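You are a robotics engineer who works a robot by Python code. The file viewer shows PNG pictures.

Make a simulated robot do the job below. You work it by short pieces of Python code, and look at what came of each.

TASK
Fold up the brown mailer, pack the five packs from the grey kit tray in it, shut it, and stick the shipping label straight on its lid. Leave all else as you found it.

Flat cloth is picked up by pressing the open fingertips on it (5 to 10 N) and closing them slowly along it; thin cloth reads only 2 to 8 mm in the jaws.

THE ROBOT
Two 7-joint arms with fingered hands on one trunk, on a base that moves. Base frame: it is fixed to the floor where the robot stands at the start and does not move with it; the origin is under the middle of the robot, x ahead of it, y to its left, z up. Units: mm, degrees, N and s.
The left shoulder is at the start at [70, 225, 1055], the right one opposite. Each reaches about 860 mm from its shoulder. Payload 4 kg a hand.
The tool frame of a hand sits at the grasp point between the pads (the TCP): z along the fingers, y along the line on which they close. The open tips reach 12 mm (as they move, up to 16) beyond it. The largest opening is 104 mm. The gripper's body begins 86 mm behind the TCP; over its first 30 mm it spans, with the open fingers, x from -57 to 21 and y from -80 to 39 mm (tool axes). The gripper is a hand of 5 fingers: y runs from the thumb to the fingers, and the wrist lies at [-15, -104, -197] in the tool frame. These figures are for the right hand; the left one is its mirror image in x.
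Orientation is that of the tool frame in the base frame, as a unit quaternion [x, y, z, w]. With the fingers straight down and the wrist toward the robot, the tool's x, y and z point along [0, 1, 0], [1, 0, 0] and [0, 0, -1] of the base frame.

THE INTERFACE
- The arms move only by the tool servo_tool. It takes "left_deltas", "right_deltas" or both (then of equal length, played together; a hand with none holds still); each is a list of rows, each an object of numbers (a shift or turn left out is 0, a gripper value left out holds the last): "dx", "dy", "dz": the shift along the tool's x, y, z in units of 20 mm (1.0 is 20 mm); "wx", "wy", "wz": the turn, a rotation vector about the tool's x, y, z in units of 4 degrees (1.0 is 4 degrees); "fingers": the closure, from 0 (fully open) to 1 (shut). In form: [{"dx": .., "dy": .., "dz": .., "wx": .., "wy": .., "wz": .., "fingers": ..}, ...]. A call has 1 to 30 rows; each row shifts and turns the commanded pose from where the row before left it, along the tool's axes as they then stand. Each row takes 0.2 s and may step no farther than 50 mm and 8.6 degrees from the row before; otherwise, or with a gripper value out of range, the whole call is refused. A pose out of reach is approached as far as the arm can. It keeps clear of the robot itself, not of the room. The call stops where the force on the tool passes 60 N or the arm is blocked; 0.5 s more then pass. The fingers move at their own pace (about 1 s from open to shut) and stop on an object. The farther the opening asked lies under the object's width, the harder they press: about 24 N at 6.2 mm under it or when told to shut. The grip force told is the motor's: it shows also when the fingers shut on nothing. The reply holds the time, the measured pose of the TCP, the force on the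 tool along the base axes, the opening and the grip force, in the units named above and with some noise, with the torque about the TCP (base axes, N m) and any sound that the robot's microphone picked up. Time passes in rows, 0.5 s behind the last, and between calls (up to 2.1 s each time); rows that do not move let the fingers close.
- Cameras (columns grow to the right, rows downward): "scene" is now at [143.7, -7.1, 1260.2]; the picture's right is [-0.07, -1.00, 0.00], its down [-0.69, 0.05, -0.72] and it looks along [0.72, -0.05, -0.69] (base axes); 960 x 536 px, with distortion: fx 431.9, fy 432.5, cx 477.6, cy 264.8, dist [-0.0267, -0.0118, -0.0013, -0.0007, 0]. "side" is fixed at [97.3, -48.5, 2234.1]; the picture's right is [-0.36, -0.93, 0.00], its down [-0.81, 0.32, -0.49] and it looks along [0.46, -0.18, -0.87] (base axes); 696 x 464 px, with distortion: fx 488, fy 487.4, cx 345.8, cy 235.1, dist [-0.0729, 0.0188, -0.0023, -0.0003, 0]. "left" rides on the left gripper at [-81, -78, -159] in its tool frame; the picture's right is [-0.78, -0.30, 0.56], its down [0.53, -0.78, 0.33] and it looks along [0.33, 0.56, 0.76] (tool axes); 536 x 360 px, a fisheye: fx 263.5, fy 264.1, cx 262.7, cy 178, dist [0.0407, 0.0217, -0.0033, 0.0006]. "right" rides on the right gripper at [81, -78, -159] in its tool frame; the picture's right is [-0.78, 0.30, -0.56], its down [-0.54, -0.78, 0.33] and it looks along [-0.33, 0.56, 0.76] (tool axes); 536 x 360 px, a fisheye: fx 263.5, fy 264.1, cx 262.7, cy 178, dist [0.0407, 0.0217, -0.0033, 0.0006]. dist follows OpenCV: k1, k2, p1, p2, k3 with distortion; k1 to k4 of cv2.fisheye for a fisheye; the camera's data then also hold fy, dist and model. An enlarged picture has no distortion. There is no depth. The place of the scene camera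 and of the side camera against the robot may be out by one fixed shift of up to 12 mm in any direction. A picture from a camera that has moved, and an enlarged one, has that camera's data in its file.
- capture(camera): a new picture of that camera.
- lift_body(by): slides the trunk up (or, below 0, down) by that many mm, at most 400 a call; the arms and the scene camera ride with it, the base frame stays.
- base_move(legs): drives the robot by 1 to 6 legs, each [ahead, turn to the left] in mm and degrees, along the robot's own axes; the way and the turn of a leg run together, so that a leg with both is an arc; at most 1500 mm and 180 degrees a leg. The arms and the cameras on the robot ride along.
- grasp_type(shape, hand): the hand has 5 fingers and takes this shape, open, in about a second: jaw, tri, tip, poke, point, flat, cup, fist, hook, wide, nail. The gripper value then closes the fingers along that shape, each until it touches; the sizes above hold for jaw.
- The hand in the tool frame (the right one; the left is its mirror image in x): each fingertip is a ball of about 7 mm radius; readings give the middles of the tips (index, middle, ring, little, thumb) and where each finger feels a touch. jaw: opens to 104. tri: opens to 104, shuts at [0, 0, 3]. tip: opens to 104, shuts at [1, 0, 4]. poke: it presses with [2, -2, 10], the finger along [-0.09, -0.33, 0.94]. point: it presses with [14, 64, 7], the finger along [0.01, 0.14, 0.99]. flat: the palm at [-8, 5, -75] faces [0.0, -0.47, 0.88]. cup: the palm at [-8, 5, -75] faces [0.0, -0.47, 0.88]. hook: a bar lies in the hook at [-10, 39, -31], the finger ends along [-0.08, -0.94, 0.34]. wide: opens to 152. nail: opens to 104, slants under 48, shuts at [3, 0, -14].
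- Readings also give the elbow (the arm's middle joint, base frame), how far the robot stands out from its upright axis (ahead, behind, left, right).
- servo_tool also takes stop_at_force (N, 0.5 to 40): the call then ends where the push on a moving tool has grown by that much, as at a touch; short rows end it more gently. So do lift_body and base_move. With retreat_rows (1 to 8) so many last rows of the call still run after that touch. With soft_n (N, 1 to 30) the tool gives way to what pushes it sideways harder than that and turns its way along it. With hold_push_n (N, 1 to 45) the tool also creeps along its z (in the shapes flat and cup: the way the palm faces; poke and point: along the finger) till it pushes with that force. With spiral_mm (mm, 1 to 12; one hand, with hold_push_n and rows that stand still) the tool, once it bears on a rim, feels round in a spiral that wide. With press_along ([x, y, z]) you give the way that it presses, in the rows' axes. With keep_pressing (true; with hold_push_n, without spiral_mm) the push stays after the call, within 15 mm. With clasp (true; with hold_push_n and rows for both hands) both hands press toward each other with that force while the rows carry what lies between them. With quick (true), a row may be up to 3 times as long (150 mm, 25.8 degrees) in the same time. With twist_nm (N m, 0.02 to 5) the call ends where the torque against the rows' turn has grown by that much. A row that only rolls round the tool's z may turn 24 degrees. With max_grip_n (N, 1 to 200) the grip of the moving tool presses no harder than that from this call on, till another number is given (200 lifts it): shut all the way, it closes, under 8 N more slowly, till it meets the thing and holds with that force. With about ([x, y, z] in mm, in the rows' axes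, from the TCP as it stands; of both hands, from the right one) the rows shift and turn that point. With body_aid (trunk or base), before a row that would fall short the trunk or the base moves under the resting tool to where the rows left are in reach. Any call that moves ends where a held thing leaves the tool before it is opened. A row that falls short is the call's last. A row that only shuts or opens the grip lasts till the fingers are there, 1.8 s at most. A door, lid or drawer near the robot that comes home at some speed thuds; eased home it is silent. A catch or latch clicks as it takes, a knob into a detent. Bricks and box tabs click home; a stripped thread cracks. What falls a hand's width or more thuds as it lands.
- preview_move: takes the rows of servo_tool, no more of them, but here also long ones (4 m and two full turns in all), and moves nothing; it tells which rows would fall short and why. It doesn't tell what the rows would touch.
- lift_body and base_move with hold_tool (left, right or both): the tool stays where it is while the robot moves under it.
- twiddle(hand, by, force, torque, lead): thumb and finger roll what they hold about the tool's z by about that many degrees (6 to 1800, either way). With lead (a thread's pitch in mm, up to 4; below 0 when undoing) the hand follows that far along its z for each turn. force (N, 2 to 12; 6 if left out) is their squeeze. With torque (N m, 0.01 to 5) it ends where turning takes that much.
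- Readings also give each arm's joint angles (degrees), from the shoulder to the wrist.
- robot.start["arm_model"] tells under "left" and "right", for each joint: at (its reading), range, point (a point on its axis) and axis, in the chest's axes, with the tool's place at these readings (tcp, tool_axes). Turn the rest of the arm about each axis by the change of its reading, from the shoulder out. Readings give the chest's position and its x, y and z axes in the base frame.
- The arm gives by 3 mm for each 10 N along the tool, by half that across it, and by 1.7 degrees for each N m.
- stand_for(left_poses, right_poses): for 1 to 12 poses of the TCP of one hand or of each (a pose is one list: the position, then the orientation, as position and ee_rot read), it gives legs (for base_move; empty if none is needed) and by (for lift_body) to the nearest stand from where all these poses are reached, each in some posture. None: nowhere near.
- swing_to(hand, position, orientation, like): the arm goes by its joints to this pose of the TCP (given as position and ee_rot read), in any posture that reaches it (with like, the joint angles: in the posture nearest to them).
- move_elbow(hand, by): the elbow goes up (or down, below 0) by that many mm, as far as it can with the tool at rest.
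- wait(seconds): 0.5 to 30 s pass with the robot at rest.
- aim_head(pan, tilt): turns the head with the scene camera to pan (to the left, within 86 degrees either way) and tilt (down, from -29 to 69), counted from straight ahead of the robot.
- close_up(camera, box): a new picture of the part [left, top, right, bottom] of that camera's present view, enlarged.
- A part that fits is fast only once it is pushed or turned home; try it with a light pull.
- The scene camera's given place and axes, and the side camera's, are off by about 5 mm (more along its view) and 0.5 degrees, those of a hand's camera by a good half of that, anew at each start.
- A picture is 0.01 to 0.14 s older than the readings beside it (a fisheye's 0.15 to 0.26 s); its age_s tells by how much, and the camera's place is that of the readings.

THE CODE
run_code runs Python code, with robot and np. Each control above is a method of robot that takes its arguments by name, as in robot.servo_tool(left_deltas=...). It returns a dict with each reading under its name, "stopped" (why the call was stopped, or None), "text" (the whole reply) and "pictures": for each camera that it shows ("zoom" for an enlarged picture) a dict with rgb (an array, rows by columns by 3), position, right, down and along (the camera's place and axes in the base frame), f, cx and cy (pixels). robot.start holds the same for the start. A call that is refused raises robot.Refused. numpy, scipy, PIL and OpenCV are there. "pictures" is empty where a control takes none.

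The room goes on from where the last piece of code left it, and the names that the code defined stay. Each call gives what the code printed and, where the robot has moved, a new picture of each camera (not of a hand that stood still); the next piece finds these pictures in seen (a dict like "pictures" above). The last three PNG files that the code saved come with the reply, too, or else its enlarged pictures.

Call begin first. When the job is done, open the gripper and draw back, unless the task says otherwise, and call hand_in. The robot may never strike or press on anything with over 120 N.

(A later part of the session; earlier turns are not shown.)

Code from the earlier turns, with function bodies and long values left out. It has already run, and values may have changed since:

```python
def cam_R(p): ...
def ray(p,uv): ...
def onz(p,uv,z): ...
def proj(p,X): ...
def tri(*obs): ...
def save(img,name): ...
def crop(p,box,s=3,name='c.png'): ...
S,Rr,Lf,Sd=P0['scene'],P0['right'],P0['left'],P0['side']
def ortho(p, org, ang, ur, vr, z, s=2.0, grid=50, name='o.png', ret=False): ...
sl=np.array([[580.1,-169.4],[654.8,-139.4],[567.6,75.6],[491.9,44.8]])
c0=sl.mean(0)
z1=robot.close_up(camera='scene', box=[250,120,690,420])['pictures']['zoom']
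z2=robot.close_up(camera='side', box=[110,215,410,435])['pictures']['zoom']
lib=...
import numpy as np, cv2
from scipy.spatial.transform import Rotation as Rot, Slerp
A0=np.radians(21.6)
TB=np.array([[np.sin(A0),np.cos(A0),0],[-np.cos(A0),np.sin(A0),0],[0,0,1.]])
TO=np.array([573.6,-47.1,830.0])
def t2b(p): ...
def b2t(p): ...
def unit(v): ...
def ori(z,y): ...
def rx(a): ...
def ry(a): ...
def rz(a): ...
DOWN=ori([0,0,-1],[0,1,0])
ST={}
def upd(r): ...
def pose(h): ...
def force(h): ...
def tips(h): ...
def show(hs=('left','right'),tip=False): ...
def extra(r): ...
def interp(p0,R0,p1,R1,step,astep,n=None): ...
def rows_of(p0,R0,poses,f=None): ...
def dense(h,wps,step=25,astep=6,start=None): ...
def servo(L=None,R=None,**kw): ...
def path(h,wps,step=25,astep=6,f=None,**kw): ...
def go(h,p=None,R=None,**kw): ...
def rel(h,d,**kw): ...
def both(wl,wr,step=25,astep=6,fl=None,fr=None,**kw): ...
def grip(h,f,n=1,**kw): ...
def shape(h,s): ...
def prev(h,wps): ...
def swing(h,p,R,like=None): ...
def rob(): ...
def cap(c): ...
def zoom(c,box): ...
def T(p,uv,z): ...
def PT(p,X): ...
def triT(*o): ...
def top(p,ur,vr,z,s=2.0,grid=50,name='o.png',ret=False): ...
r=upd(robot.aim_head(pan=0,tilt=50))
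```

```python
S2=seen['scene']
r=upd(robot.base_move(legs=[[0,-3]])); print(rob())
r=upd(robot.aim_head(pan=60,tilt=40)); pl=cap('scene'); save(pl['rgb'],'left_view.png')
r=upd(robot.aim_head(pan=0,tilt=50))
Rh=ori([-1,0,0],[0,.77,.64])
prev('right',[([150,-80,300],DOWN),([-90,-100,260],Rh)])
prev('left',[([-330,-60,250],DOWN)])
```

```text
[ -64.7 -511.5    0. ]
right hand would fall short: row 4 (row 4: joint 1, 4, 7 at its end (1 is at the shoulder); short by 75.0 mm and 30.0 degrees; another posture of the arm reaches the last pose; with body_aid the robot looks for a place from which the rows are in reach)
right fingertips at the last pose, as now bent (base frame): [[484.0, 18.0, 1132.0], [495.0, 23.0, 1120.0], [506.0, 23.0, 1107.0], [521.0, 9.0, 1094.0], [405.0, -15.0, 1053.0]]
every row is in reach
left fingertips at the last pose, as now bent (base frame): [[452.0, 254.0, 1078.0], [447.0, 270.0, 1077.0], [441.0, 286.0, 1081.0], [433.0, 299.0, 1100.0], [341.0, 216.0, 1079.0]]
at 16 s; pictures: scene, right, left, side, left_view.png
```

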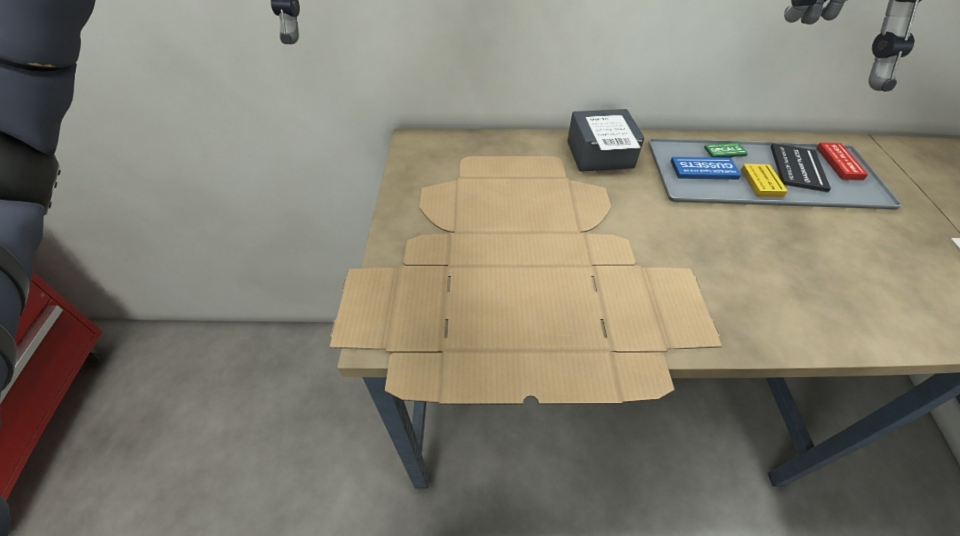

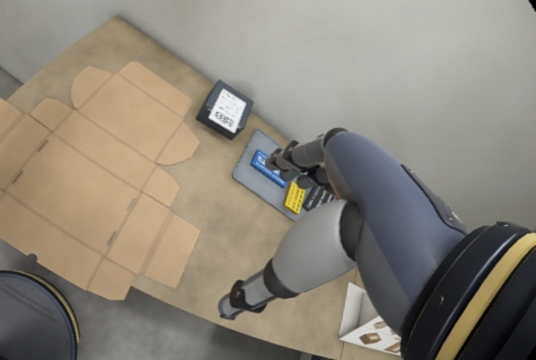

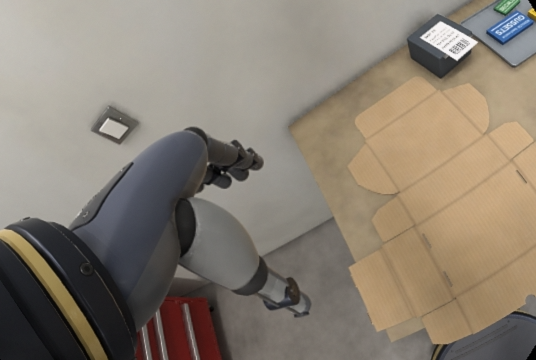

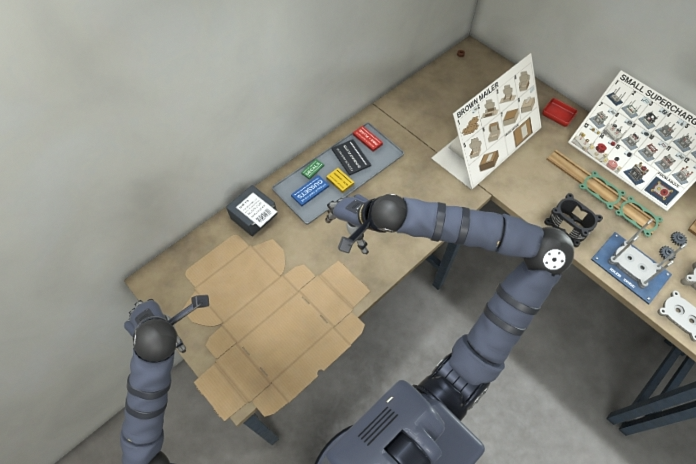

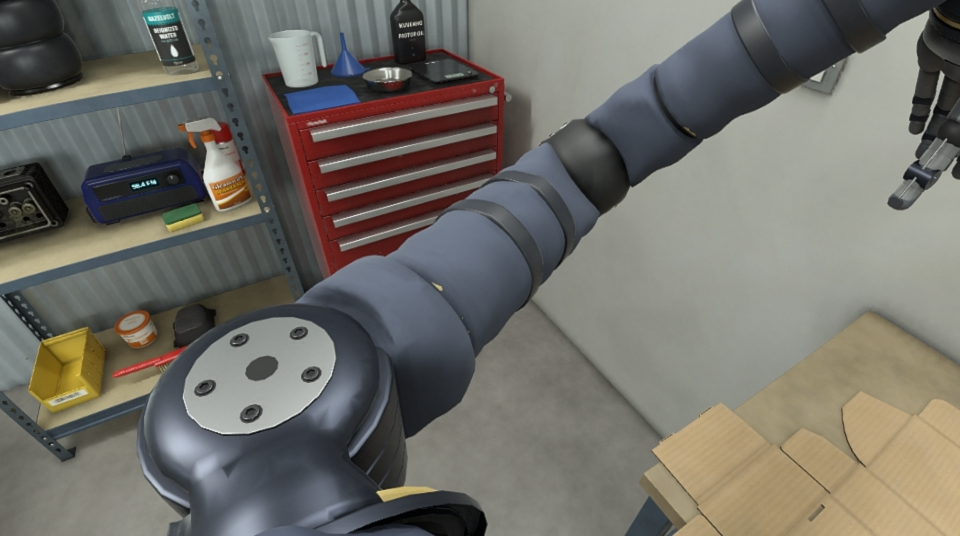

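```python
lib2=r'''
from scipy.optimize import least_squares
AM=robot.start['arm_model']
def _rot(a,t):
    K=np.array([[0,-a[2],a[1]],[a[2],0,-a[0]],[-a[1],a[0],0]]); return np.eye(3)+np.sin(t)*K+(1-np.cos(t))*K@K
_A={h:dict(at=np.array(AM[h]['at']),pt=np.array(AM[h]['point']),ax=np.array([unit(a) for a in AM[h]['axis']]),tcp=np.array(AM[h]['tcp']),R=np.array(AM[h]['tool_axes']).T,rng=np.array(AM[h]['range'])) for h in('left','right')}
def chest(): return b2t(ST['chest position']), TB.T@np.array(ST['chest axes']).T
def fk(h,q,ch=None,J=False):
    m=_A[h]; cp,cR=ch or chest(); R=cR.copy(); t=cp.copy(); pts=[];axs=[]
    for i in range(7):
        pts.append(R@m['pt'][i]+t); axs.append(R@m['ax'][i])
        Ri=_rot(m['ax'][i],np.radians(q[i]-m['at'][i])); t=t+R@(m['pt'][i]-Ri@m['pt'][i]); R=R@Ri
    p=R@m['tcp']+t; pts=np.array(pts);axs=np.array(axs)
    if J: return p,R@m['R'],pts,np.r_[np.cross(axs,p-pts).T,axs.T*200]
    return p,R@m['R'],pts
def ik(h,p,R,q0,ch=None,it=60):
    q=np.array(q0,float); rng=_A[h]['rng']; ch=ch or chest()
    for k in range(it):
        pp,RR,pts,J=fk(h,q,ch,True)
        e=np.r_[p-pp,200*Rot.from_matrix(R@RR.T).as_rotvec()]
        if np.linalg.norm(e)<0.3: break
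        act=np.ones(7,bool)
        for _ in range(2):
            Ja=J*act; dq=np.degrees(Ja.T@np.linalg.solve(Ja@Ja.T+100*np.eye(6),e))
            bad=((q<=rng[:,0]+1e-6)&(dq<0))|((q>=rng[:,1]-1e-6)&(dq>0))
            if not bad.any(): break
            act&=~bad
        dq*=min(1,20/np.abs(dq).max()); q=np.clip(q+dq,rng[:,0],rng[:,1])
    return q,np.linalg.norm(e),pts
def margin(h,q): r=_A[h]['rng']; return np.minimum(q-r[:,0],r[:,1]-q).min()
def iks(h,p,R,n=40,ch=None,k=4,pr=True):
    rs=np.random.RandomState(0); r=_A[h]['rng']; out=[]
    for i in range(n):
        q,e,pts=ik(h,np.array(p,float),R,r[:,0]+(r[:,1]-r[:,0])*(0.1+0.8*rs.rand(7)),ch)
        if e<1: out.append((margin(h,q),q,pts[3],pts[5]))
    out.sort(key=lambda o:-o[0])
    if pr:
        for o in out[:k]: print('  margin %.0f'%o[0],np.round(o[1]).astype(int),'elbow',np.round(o[2]).astype(int),'wrist',np.round(o[3]).astype(int))
        if not out: print('  no IK')
    return out
def qnow(h): return np.array(ST[h+'_joint angles'])
'''
open('lib2.py','w').write(lib2); exec(lib2)
for h in('left','right'):
    p,R,pts=fk(h,qnow(h)); print(p,pose(h)[0],np.round(R.T@pose(h)[1],2).diagonal(),pts[3])
print(chest())
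for nm,h,p,R in [('side-on','right',[-90,-60,260],Rh),('down','right',[40,0,20],DOWN),('down','left',[-150,0,20],DOWN),('down in','right',[40,0,20],rz(60)@DOWN),('down in90','right',[40,0,20],rz(90)@DOWN)]:
    print(nm,h); iks(h,p,R)
```

```text
[-229.6   60.9  393.6] [-229.    61.   393.4] [1. 1. 1.] [-428.7 -145.   362.6]
[210.8 -40.  408.8] [210.8 -40.7 408.7] [1. 1. 1.] [ 398.1 -401.8  579.6]
(array([ -65.1, -514.3,  354.5]), array([[-0., -1.,  0.],
       [ 1., -0.,  0.],
       [-0.,  0.,  1.]]))
side-on right
  margin 25 [ 41  46 -66 119  69  20  41] elbow [ 382 -276  177] wrist [ 107 -131  182]
  margin 25 [ 41  46 -66 119  69  20  41] elbow [ 382 -276  177] wrist [ 107 -131  182]
  margin 25 [ 18  31 -36 119 -41  11 140] elbow [ 319 -337   85] wrist [ 107 -131  182]
  margin 25 [ 22  35 -41 119 -12   9 114] elbow [ 336 -325  101] wrist [ 107 -131  182]
down right
  margin 30 [ 73  39 -96 114  33 -75  86] elbow [ 349 -185  275] wrist [  55 -104  217]
  margin 30 [ 55  38 -75 114  27 -83  73] elbow [ 345 -215  203] wrist [  55 -104  217]
  margin 29 [ 46  35 -64 114  23 -86  66] elbow [ 333 -234  167] wrist [  55 -104  217]
  margin 26 [ 38  31 -54 114  19 -89  58] elbow [ 315 -253  134] wrist [  55 -104  217]
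down left
  margin 31 [ 73  35 -96 113  33 -77  87] elbow [-463 -176  270] wrist [-165 -105  217]
  margin 30 [ 55  34 -75 113  26 -85  74] elbow [-457 -208  196] wrist [-165 -105  217]
  margin 27 [ 47  31 -65 113  22 -88  66] elbow [-445 -226  161] wrist [-165 -104  217]
  margin 22 [ 32  22 -47 113  11 -93  50] elbow [-401 -268   98] wrist [-165 -104  217]
down in right
  margin 40 [ 59  46 -74 104  71 -52  -6] elbow [ 382 -231  233] wrist [138 -39 217]
  margin 40 [ 47  42 -58 104  67 -61 -10] elbow [ 367 -247  189] wrist [138 -39 217]
  margin 40 [ 35  33 -40 104  59 -73 -17] elbow [ 330 -268  133] wrist [138 -39 217]
  margin 40 [ 46  41 -56 104  66 -62 -11] elbow [ 365 -249  184] wrist [138 -39 217]
down in90 right
  margin 53 [ 69  42 -83  91 102 -57 -51] elbow [ 364 -201  262] wrist [144  15 217]
  margin 51 [ 60  40 -70  91  95 -64 -50] elbow [ 357 -211  228] wrist [144  15 217]
  margin 47 [ 55  38 -62  91  90 -68 -50] elbow [ 350 -218  206] wrist [145  15 217]
  margin 40 [ 48  35 -51  91 -96  75 130] elbow [ 334 -227  176] wrist [144  15 217]
at 16 s; pictures: none, as the robot has not moved
```

```python
go('left',[-380,-40,260],rz(-30)@DOWN); show('left')
go('right',[200,-20,270],rz(30)@DOWN); show('right')
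swing('right',[-90,-40,280],Rh,like=[45,46,-66,115,69,20,41]); show('right')
HS={}
def handview(h,cam='scene',s=2.2):
    p,R=pose(h); pic=cap(cam)
    c=PT(pic,p+R@np.array([0,-20,-80])); 
    z=zoom(cam,[c[0]-260,c[1]-146,c[0]+260,c[1]+146])
    ys=np.arange(150,-150,-1/s); zs=np.arange(30,-230,-1/s)
    zz,yy=np.meshgrid(zs,ys); X=p+np.c_[np.full(zz.size,5.),yy.ravel(),zz.ravel()]@R.T
    c=(t2b(X)-z['position'])@cam_R(z).T; m=np.c_[z['f']*c[:,0]/c[:,2]+z['cx'],z['f']*c[:,1]/c[:,2]+z['cy']].reshape(len(ys),len(zs),2).astype(np.float32)
    im=cv2.remap(z['rgb'],m[...,0],m[...,1],cv2.INTER_CUBIC)
    for y in range(-140,150,20):
        cv2.putText(im,str(y),(0,int((150-y)*s)),0,0.35,(255,0,0),1)
        for zq in range(20,-230,-20):
            cv2.circle(im,(int((30-zq)*s),int((150-y)*s)),1,(255,0,0),-1)
    for zq in range(20,-230,-40): cv2.putText(im,str(zq),(int((30-zq)*s)-8,10),0,0.35,(255,0,0),1)
    return im
for sh,f in [('jaw',0),('jaw',0.5),('jaw',1),('poke',0),('point',0),('flat',0),('hook',0),('nail',0.7),('tip',0.7)]:
    if ST['right_shape']!=sh: shape('right',sh)
    if f: grip('right',f,4)
    im=handview('right'); cv2.putText(im,sh+' '+str(f),(200,40),0,0.9,(0,0,255),2); HS[(sh,f)]=im
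    print(sh,f,ST['right_opening'],ST['right_fingertips'])
V=list(HS.values())
for i in range(3): save(np.hstack(V[3*i:3*i+3]),f'h{i}.png')
```

```text
>> left joints allow a turn about the tool's z of: [170.0, -170.0]
L p [-380.2  -36.1  263.1] z [   0    0 -100] y [50 86  0] F [ 0.4 -0.3 -0.9] open 103.9 grip 0.0 jaw q [ 60  73 -34 116  89 -81   8] elb [-605 -344  315]
  >> right joints allow a turn about the tool's z of: [140.0, -140.0]
R p [201.4 -19.8 270.2] z [   0    0 -100] y [-50  87   0] F [ 0.9  0.9 -0.3] open 103.7 grip 0.0 jaw q [-24 119  31 115 109 -46  10] elb [ 441 -356  499]
Traceback (most recent call last):
  File "code10", line 4, in <module>
    swing('right',[-90,-40,280],Rh,like=[45,46,-66,115,69,20,41]); show('right')
    ~~~~~^^^^^^^^^^^^^^^^^^^^^^^^^^^^^^^^^^^^^^^^^^^^^^^^^^^^^^^^
Refused: it found no way there; nothing moved
at 21 s; pictures: scene, right, left, side
```

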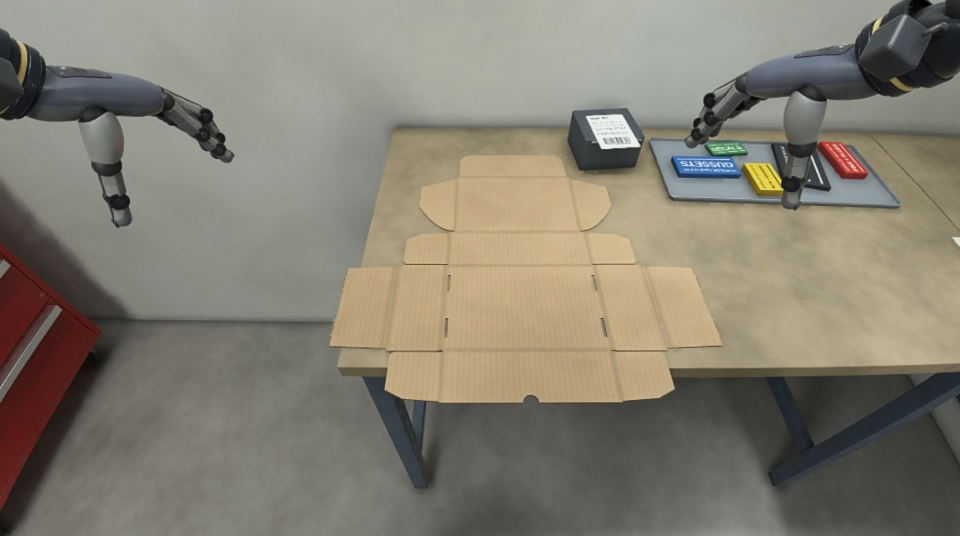

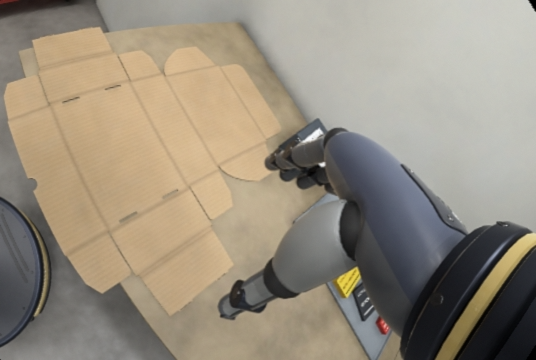

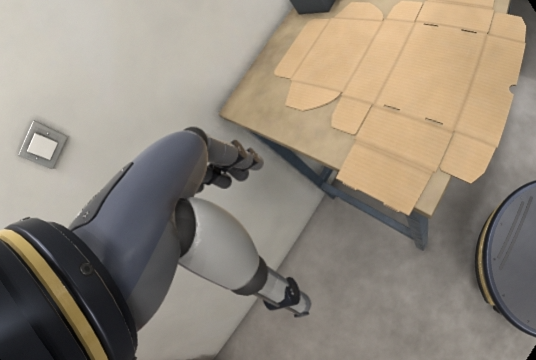

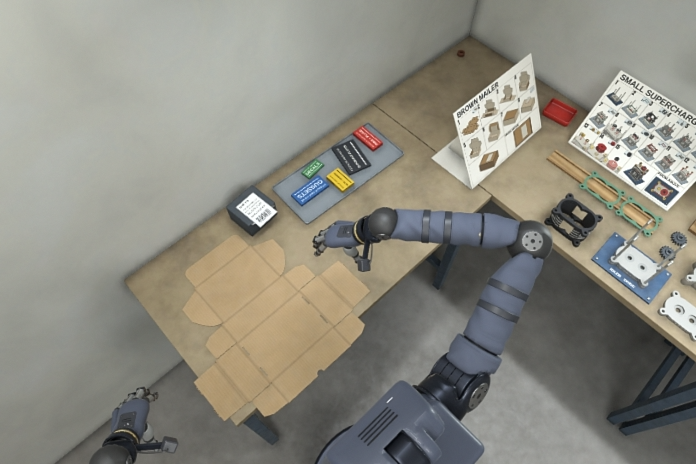

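```python
r=upd(robot.move_elbow(hand='right',by=-180)); extra(r); show('right')
prev('right',[([-60,0,260],Rh)])
```

```text
>> right hand out of reach, approached as far as the arm can: row 1
R p [201.  -19.6 269.8] z [   0    0 -100] y [-50  87   0] F [0.3 0.5 0. ] open 103.7 grip 0.1 jaw q [-66 108  83 115  94 -65  16] elb [ 465 -330  403]
right hand would fall short: row 2, 3 (row 2: joint 1, 5 at its end (1 is at the shoulder); short by 33.0 mm and 12.0 degrees; another posture of the arm reaches the last pose; with body_aid the robot looks for a place from which the rows are in reach)
right fingertips at the last pose, as now bent (base frame): [[588.0, 28.0, 1132.0], [598.0, 33.0, 1120.0], [610.0, 33.0, 1107.0], [624.0, 19.0, 1094.0], [508.0, -5.0, 1053.0]]
at 22 s; pictures: scene, side
```

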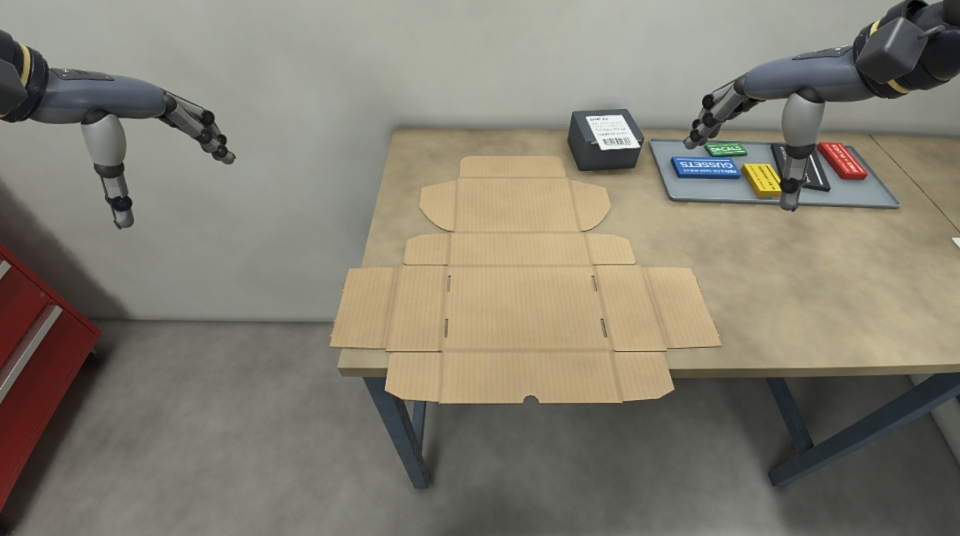

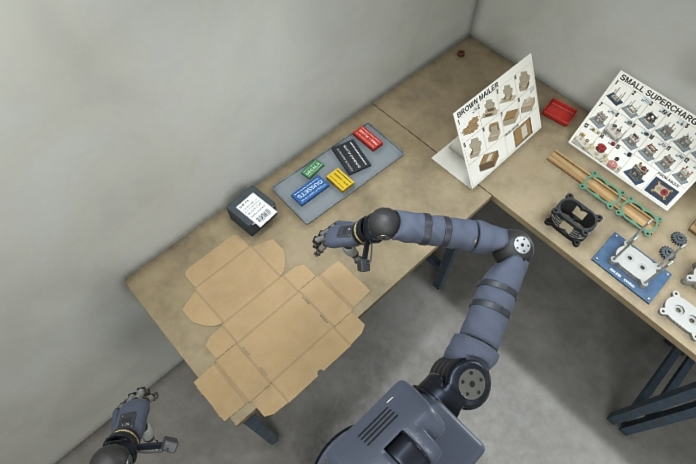

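```python
r=upd(robot.move_elbow(hand='right',by=130)); extra(r); show('right')
def swing_check(h,q1,q0=None):
    q0=qnow(h) if q0 is None else q0
    ps=np.array([fk(h,q0+(q1-q0)*t)[0] for t in np.linspace(0,1,21)])
    a,b=ps[0],ps[-1]; d=b-a; t=np.clip((ps-a)@d/max(d@d,1e-6),0,1)
    return np.linalg.norm(ps-a-np.outer(t,d),axis=1).max(), min(a[2],b[2])-ps[:,2].min(), ps[:,2].min()
res=[]
for p in ([200,-20,270],[300,-20,270],[300,-20,200],[200,-20,200],[400,-100,250],[100,0,200]):
    for o in iks('right',p,rz(30)@DOWN,n=30,pr=False):
        if o[1][1]<88: res.append((swing_check('right',o[1]),p,np.round(o[1]),o[0]))
res.sort(key=lambda x:x[0][0]+2*x[0][1])
for x in res[:12]: print(np.round(x[0]),x[1:])
```

```text
R p [201.3 -19.2 270.1] z [   0    0 -100] y [-50  87   0] F [ 0.2  0.5 -0.6] open 103.7 grip 0.1 jaw q [-20 125  23 115 115 -39   7] elb [ 425 -359  532]
[ 12.   0. 250.] ([400, -100, 250], array([-66.,  81.,  86., 107., 105., -76., -21.]), np.float64(0.01952378730497628))
[ 23.   0. 250.] ([400, -100, 250], array([-29.,  78.,  56., 107., 100., -83., -19.]), np.float64(32.205452805357595))
[ 28.   0. 250.] ([400, -100, 250], array([-20.,  77.,  49., 107.,  98., -85., -19.]), np.float64(29.56648135326145))
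[ 46.   0. 250.] ([400, -100, 250], array([   8.,   66.,   33.,  107.,   88., -100.,  -18.]), np.float64(14.971069900818975))
[ 53.   0. 250.] ([400, -100, 250], array([  17.,   60.,   31.,  107.,   83., -108.,  -18.]), np.float64(7.0875372890104416))
[ 59.   0. 250.] ([400, -100, 250], array([  23.,   54.,   31.,  107.,   78., -115.,  -20.]), np.float64(0.4970327159438881))
[ 59.   0. 250.] ([400, -100, 250], array([  23.,   54.,   31.,  107.,   78., -115.,  -20.]), np.float64(0.3026570207281907))
[ 59.   0. 250.] ([400, -100, 250], array([  23.,   54.,   31.,  107.,   77., -115.,  -20.]), np.float64(0.10924363302888196))
[ 66.   0. 200.] ([300, -20, 200], array([ 30.,  65.,  -6., 110.,  80., -84.,  -5.]), np.float64(30.661554521932572))
[ 57.   5. 265.] ([300, -20, 270], array([  44.,   58.,   -4.,  107.,   78., -101.,   -3.]), np.float64(14.494583867644295))
[ 69.   0. 200.] ([300, -20, 200], array([ 29.,  59.,  -1., 110.,  76., -90.,  -6.]), np.float64(24.85950448972045))
[ 79.   0. 200.] ([300, -20, 200], array([  31.,   45.,    9.,  110.,   65., -104.,  -11.]), np.float64(10.543090619026017))
at 24 s; pictures: scene, side
```

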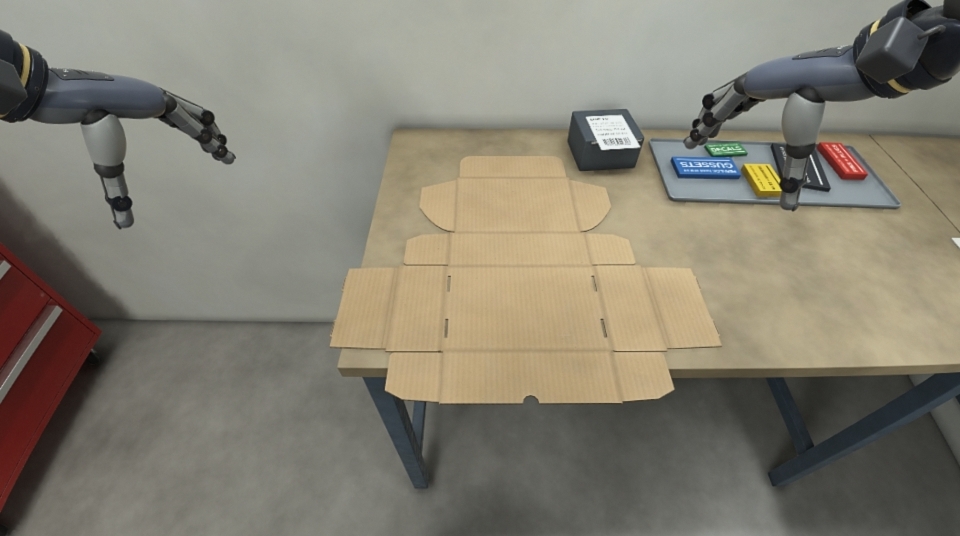

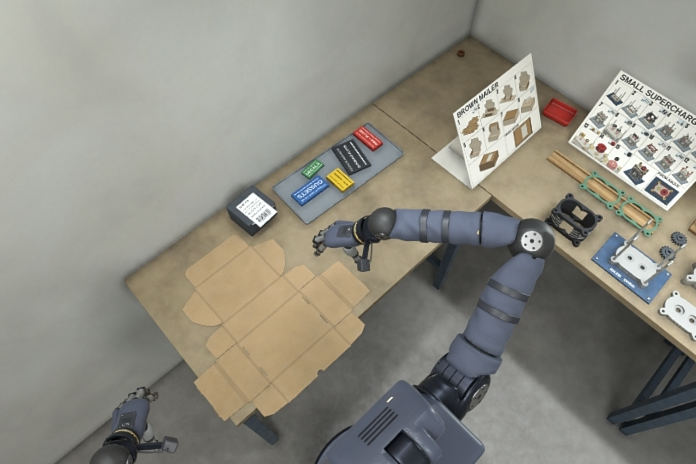

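```python
swing('right',[300,-20,210],rz(30)@DOWN,like=[40,62,-16,110,80,-84,-5]); show('right')
prev('right',[([-60,0,260],Rh)])
r=go('right',[-60,0,260],Rh); show('right')
HS={}
def handview(h,cam='scene',s=2.2):
    p,R=pose(h); pic=cap(cam)
    c=PT(pic,p+R@np.array([0,-20,-90])); 
    z=zoom(cam,[c[0]-260,max(0,c[1]-146),c[0]+260,max(0,c[1]-146)+292])
    ys=np.arange(150,-150,-1/s); zs=np.arange(30,-230,-1/s)
    zz,yy=np.meshgrid(zs,ys); X=p+np.c_[np.full(zz.size,5.),yy.ravel(),zz.ravel()]@R.T
    c=(t2b(X)-z['position'])@cam_R(z).T; m=np.c_[z['f']*c[:,0]/c[:,2]+z['cx'],z['f']*c[:,1]/c[:,2]+z['cy']].reshape(len(ys),len(zs),2).astype(np.float32)
    im=cv2.remap(z['rgb'],m[...,0],m[...,1],cv2.INTER_CUBIC)
    for y in range(-140,150,20):
        cv2.putText(im,str(y),(0,int((150-y)*s)),0,0.35,(255,0,0),1)
        for zq in range(20,-230,-20):
            cv2.circle(im,(int((30-zq)*s),int((150-y)*s)),1,(255,0,0),-1)
    for zq in range(20,-230,-40): cv2.putText(im,str(zq),(int((30-zq)*s)-8,10),0,0.35,(255,0,0),1)
    return im
upd(robot.aim_head(pan=0,tilt=40))
for sh,f in [('jaw',0),('jaw',0.5),('jaw',1),('poke',0),('point',0),('flat',0),('hook',0),('nail',0.7),('wide',0)]:
    if ST['right_shape']!=sh: shape('right',sh)
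    if f: grip('right',f,4)
    im=handview('right'); cv2.putText(im,sh+' '+str(f),(200,40),0,0.9,(0,0,255),2); HS[(sh,f)]=im
    print(sh,f,ST['right_opening'],ST['right_fingertips'])
V=list(HS.values())
for i in range(3): save(np.hstack(V[3*i:3*i+3]),f'h{i}.png')
```

```text
R p [299.  -18.7 210.3] z [   0    1 -100] y [-50  87   0] F [ 0.2 -0.1  0.6] open 103.7 grip 0.1 jaw q [ 34  69 -11 110  83 -81  -4] elb [ 467 -362  267]
every row is in reach
right fingertips at the last pose, as now bent (base frame): [[586.0, 25.0, 1132.0], [597.0, 30.0, 1119.0], [608.0, 30.0, 1106.0], [623.0, 16.0, 1093.0], [506.0, -8.0, 1053.0]]
  >> right joints allow a turn about the tool's z of: [10.0, -160.0]
R p [-58.4  -1.1 262. ] z [-100    0    1] y [ 0 77 63] F [ 0.8 -0.5 -0.1] open 103.7 grip 0.0 jaw q [ 15  10 -12 108 105 -39 -13] elb [ 213 -338   45]
jaw 0 103.7 [[6.0, 57.4, 2.6], [-11.1, 58.5, 4.0], [-27.7, 59.1, 0.5], [-42.8, 57.0, -18.5], [0.2, -58.6, 2.6]]
  >> left_mean force: [-0.04, -0.08, 0.09] | right_mean force: [0.05, 0.12, -0.07] | right joints allow a turn about the tool's z of: [10.0, -160.0]
jaw 0.5 52.2 [[6.2, 32.4, 3.7], [-10.8, 33.0, 3.7], [-27.5, 34.2, 0.3], [-42.3, 35.8, -11.5], [0.2, -34.0, 3.1]]
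  >> left_mean force: [0.21, 0.08, -0.07] | right_mean force: [-0.11, -0.06, -0.04] | right joints allow a turn about the tool's z of: [10.0, -160.0]
jaw 1 0.3 [[7.1, 2.6, 4.4], [-10.4, 2.3, 2.8], [-27.5, 3.8, 0.7], [-43.3, 5.9, -11.7], [-1.6, -1.5, 1.7]]
poke 0 0.3 [[1.9, 3.9, 3.3], [-9.5, -3.9, -41.7], [-24.8, -7.9, -48.9], [-37.5, -7.7, -55.7], [13.4, 0.6, -36.8]]
point 0 0.3 [[14.2, 67.1, -2.4], [-8.7, -7.6, -54.4], [-25.6, -10.5, -57.5], [-37.8, -10.1, -62.5], [17.9, 33.9, -27.2]]
flat 0 95.9 [[11.8, 93.9, -21.6], [-9.9, 97.1, -11.0], [-32.4, 88.7, -15.0], [-55.8, 67.0, -28.9], [43.0, 56.5, -48.3]]
hook 0 40.0 [[7.4, 34.8, -16.0], [-10.0, 40.8, -8.0], [-29.3, 37.0, -13.6], [-47.6, 25.7, -27.5], [48.4, 49.8, -43.7]]
  >> left_mean force: [-0.15, -0.03, 0.08] | right_mean force: [0.1, -0.11, -0.08] | right joints allow a turn about the tool's z of: [10.0, -160.0]
nail 0.7 31.6 [[2.3, 23.3, -14.2], [-9.2, -3.8, -47.8], [-24.5, -6.6, -55.3], [-35.8, -8.2, -63.0], [2.4, -24.5, -14.9]]
wide 0 148.0 [[6.0, 81.7, -14.0], [-11.0, 78.5, -11.5], [-28.9, 74.9, -11.9], [-47.3, 68.0, -26.9], [-0.9, -82.1, -12.6]]
at 46 s; pictures: scene, right, side, h0.png, h1.png, h2.png
```

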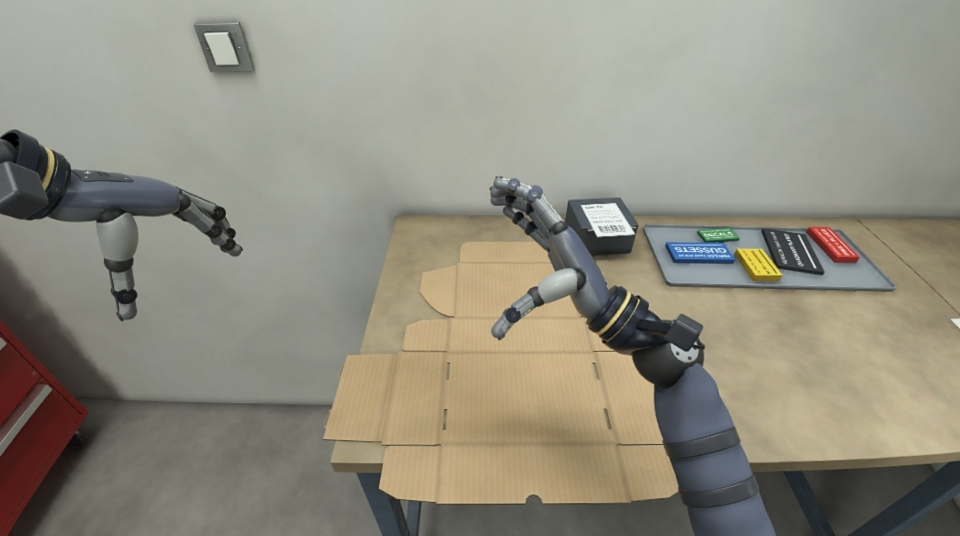

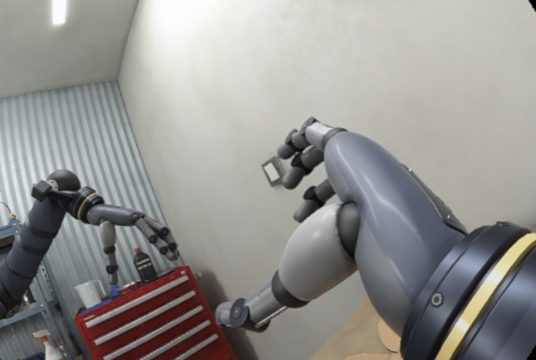

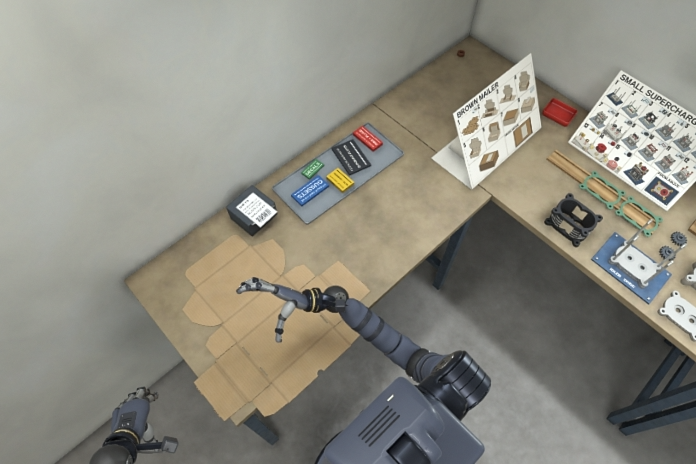

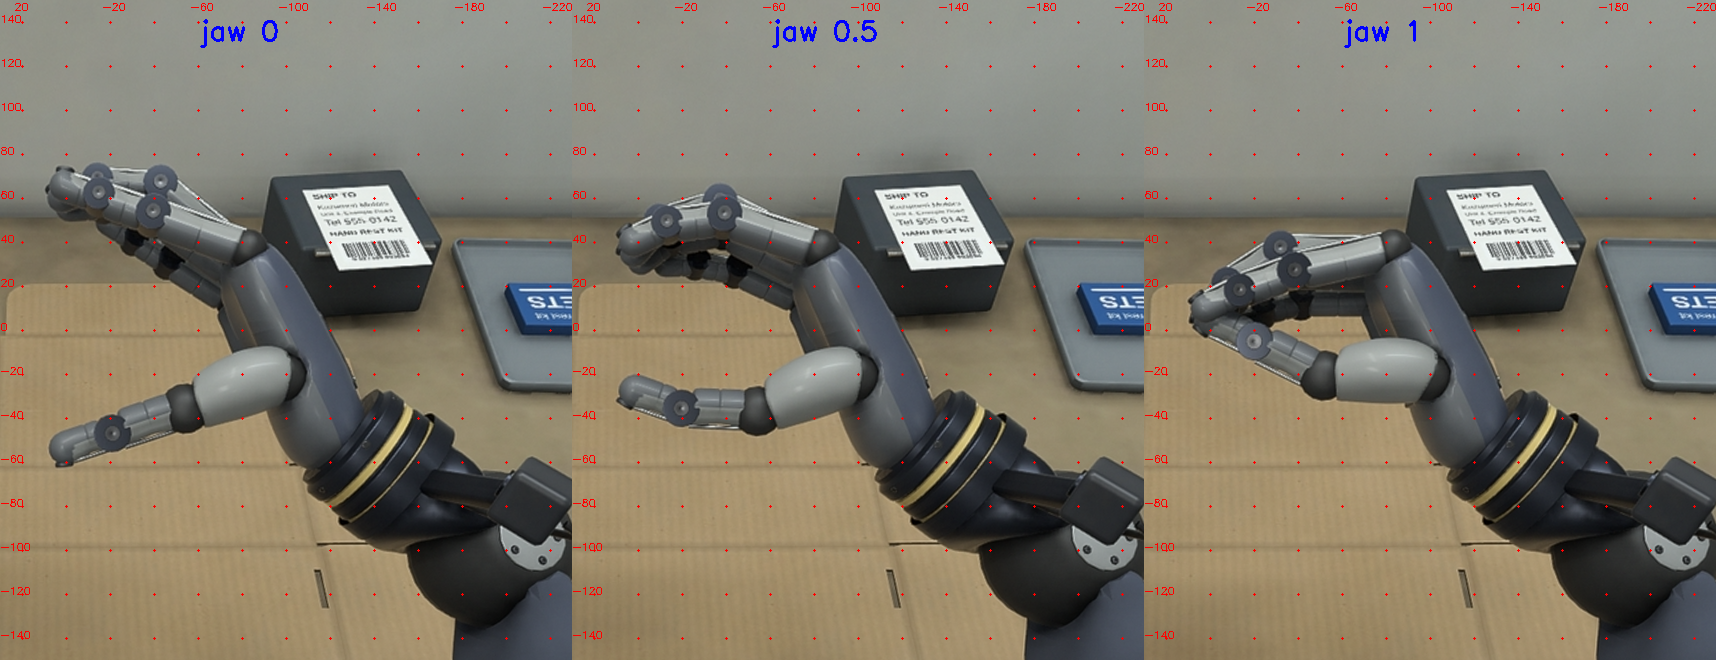

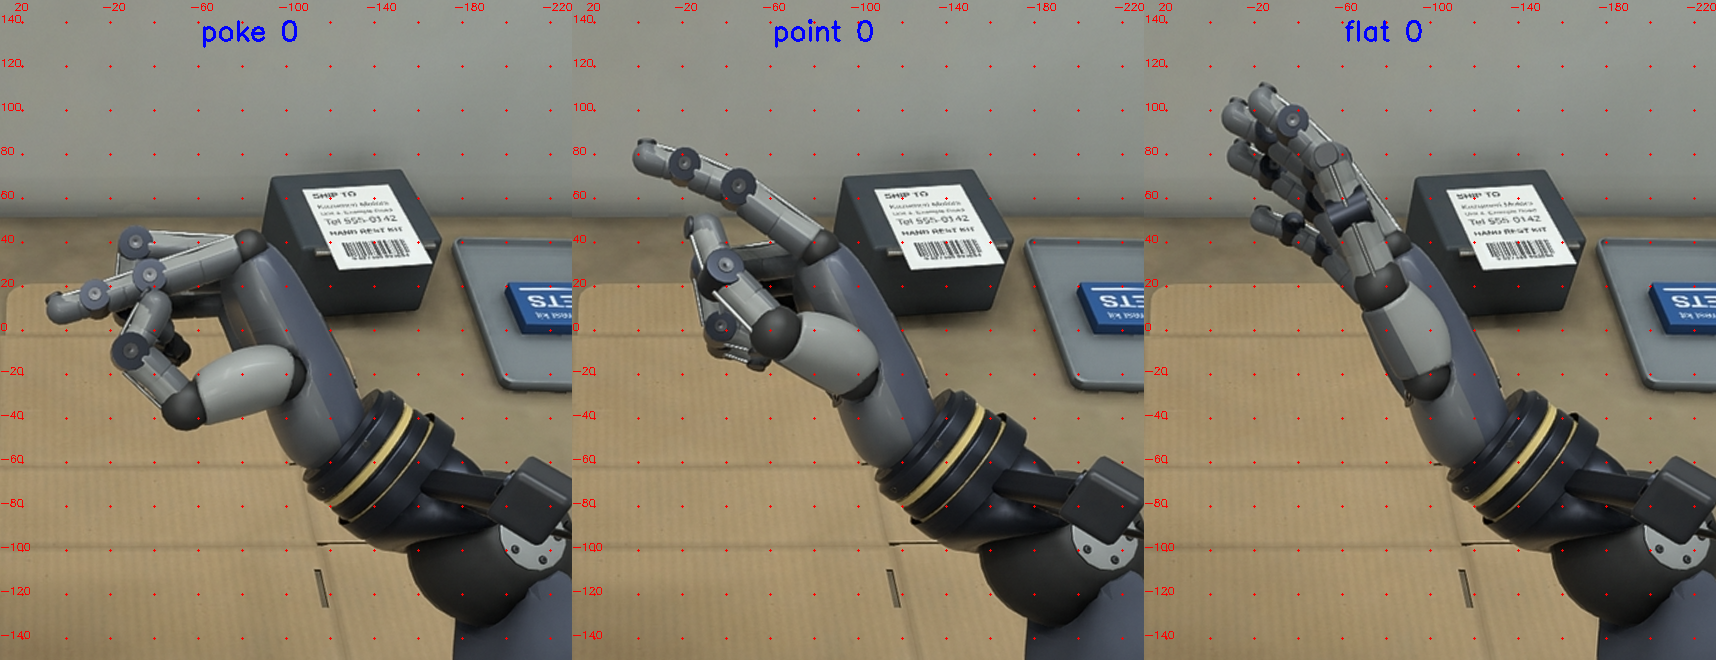

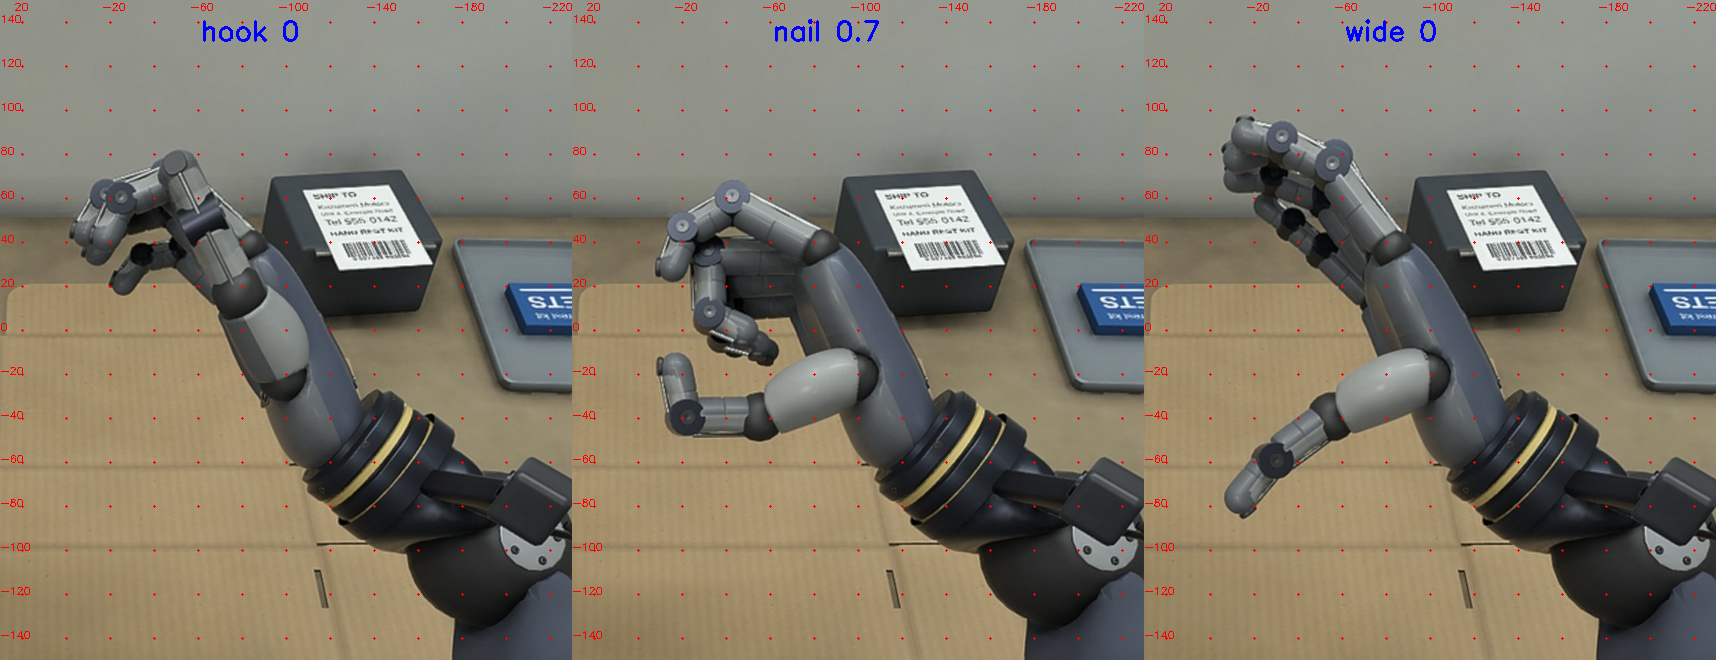

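```python
shape('right','point')
upd(robot.aim_head(pan=0,tilt=50))
def tipgo(h,X,R,i=0,**kw):
    t=np.array(ST[h+'_fingertips'][i]); return go(h,np.array(X,float)-R@t,R,**kw)
CAL=[]
def calshot(h):
    X=tips(h)[0]; out=[]
    for cam,hw in(('scene',50),('side',36)):
        pic=cap(cam); c=PT(pic,X); hh=hw*pic['rgb'].shape[0]/pic['rgb'].shape[1]
        z=zoom(cam,[c[0]-hw,c[1]-hh,c[0]+hw,c[1]+hh]); out.append(z)
    CAL.append((X,out))
Rp=rz(70)@rx(15)@DOWN
tipgo('right',[150,50,200],Rp); show('right',True); calshot('right')
tipgo('right',[260,150,40],Rp)
r=rel('right',[0,0,-45],step=3,stop_at_force=2); show('right',True); calshot('right')
rel('right',[0,0,40]); tipgo('right',[0,0,30],Rp)
r=rel('right',[0,0,-35],step=3,stop_at_force=2); show('right',True); calshot('right')
rel('right',[0,0,40]); 
```

```text
>> right joints allow a turn about the tool's z of: [210.0, -120.0]
R p [212.6  40.9 180. ] z [-24   9 -97] y [-91  32  26] F [-0.5 -0.4 -0.9] open 96.1 grip 0.0 point q [ 44  47 -16  87  96 -88 -49] elb [ 393 -272  203]
   tips [[150.2, 48.5, 195.9], [235.9, 43.0, 233.8], [245.7, 56.1, 238.5], [250.9, 66.1, 242.5], [184.4, 31.6, 213.5]]
  >> right hand out of reach, approached as far as the arm can: row 9 (row 9: the arm is stretched; short by 12.0 mm and 0.0 degrees) | right joints allow a turn about the tool's z of: [0.0, 0.0]
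  >> right hand out of reach, approached as far as the arm can: row 4 (row 4: the arm is stretched; short by 4.0 mm and 0.0 degrees) | right joints allow a turn about the tool's z of: [0.0, 0.0]
R p [315.4 133.5  25.7] z [-24   9 -97] y [-91  33  26] F [ 0.4  0.1 -0.6] open 96.1 grip 0.0 point q [  68   31  -24   11   86  -88 -102] elb [ 320 -171  264]
   tips [[253.0, 141.6, 41.3], [338.5, 135.6, 79.6], [348.5, 148.7, 84.3], [353.8, 158.6, 88.2], [287.1, 124.5, 59.2]]
  >> right joints allow a turn about the tool's z of: [200.0, 0.0]
  >> right joints allow a turn about the tool's z of: [140.0, -160.0]
  >> right_touch: [[14.1, 61.3, 4.5], -, -, -, -] | right joints allow a turn about the tool's z of: [120.0, -150.0] | stopped in row 12 (right hand): the force on the tool changed by as much as was asked; the commanded pose now lies on the row's line, as far along as the tool got
STOPPED: stopped in row 12 (right hand): the force on the tool changed by as much as was asked; the commanded pose now lies on the row's line, as far along as the tool got
R p [ 62.4  -8.3 -18.8] z [-24   9 -97] y [-91  33  26] F [ 0.3 -0.3  2. ] open 0.0 grip 0.0 point q [ 21  34 -26  97  77 -64 -49] elb [ 334 -327  100]
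   tips [[0.1, -0.0, -3.0], [85.7, -6.2, 35.0], [95.7, 6.9, 39.7], [101.0, 16.7, 43.6], [34.2, -17.2, 14.7]]
  >> right joints allow a turn about the tool's z of: [130.0, -160.0]
at 63 s; pictures: scene, right, side, 078_zoom.png, 083_zoom.png, 085_zoom.png
```

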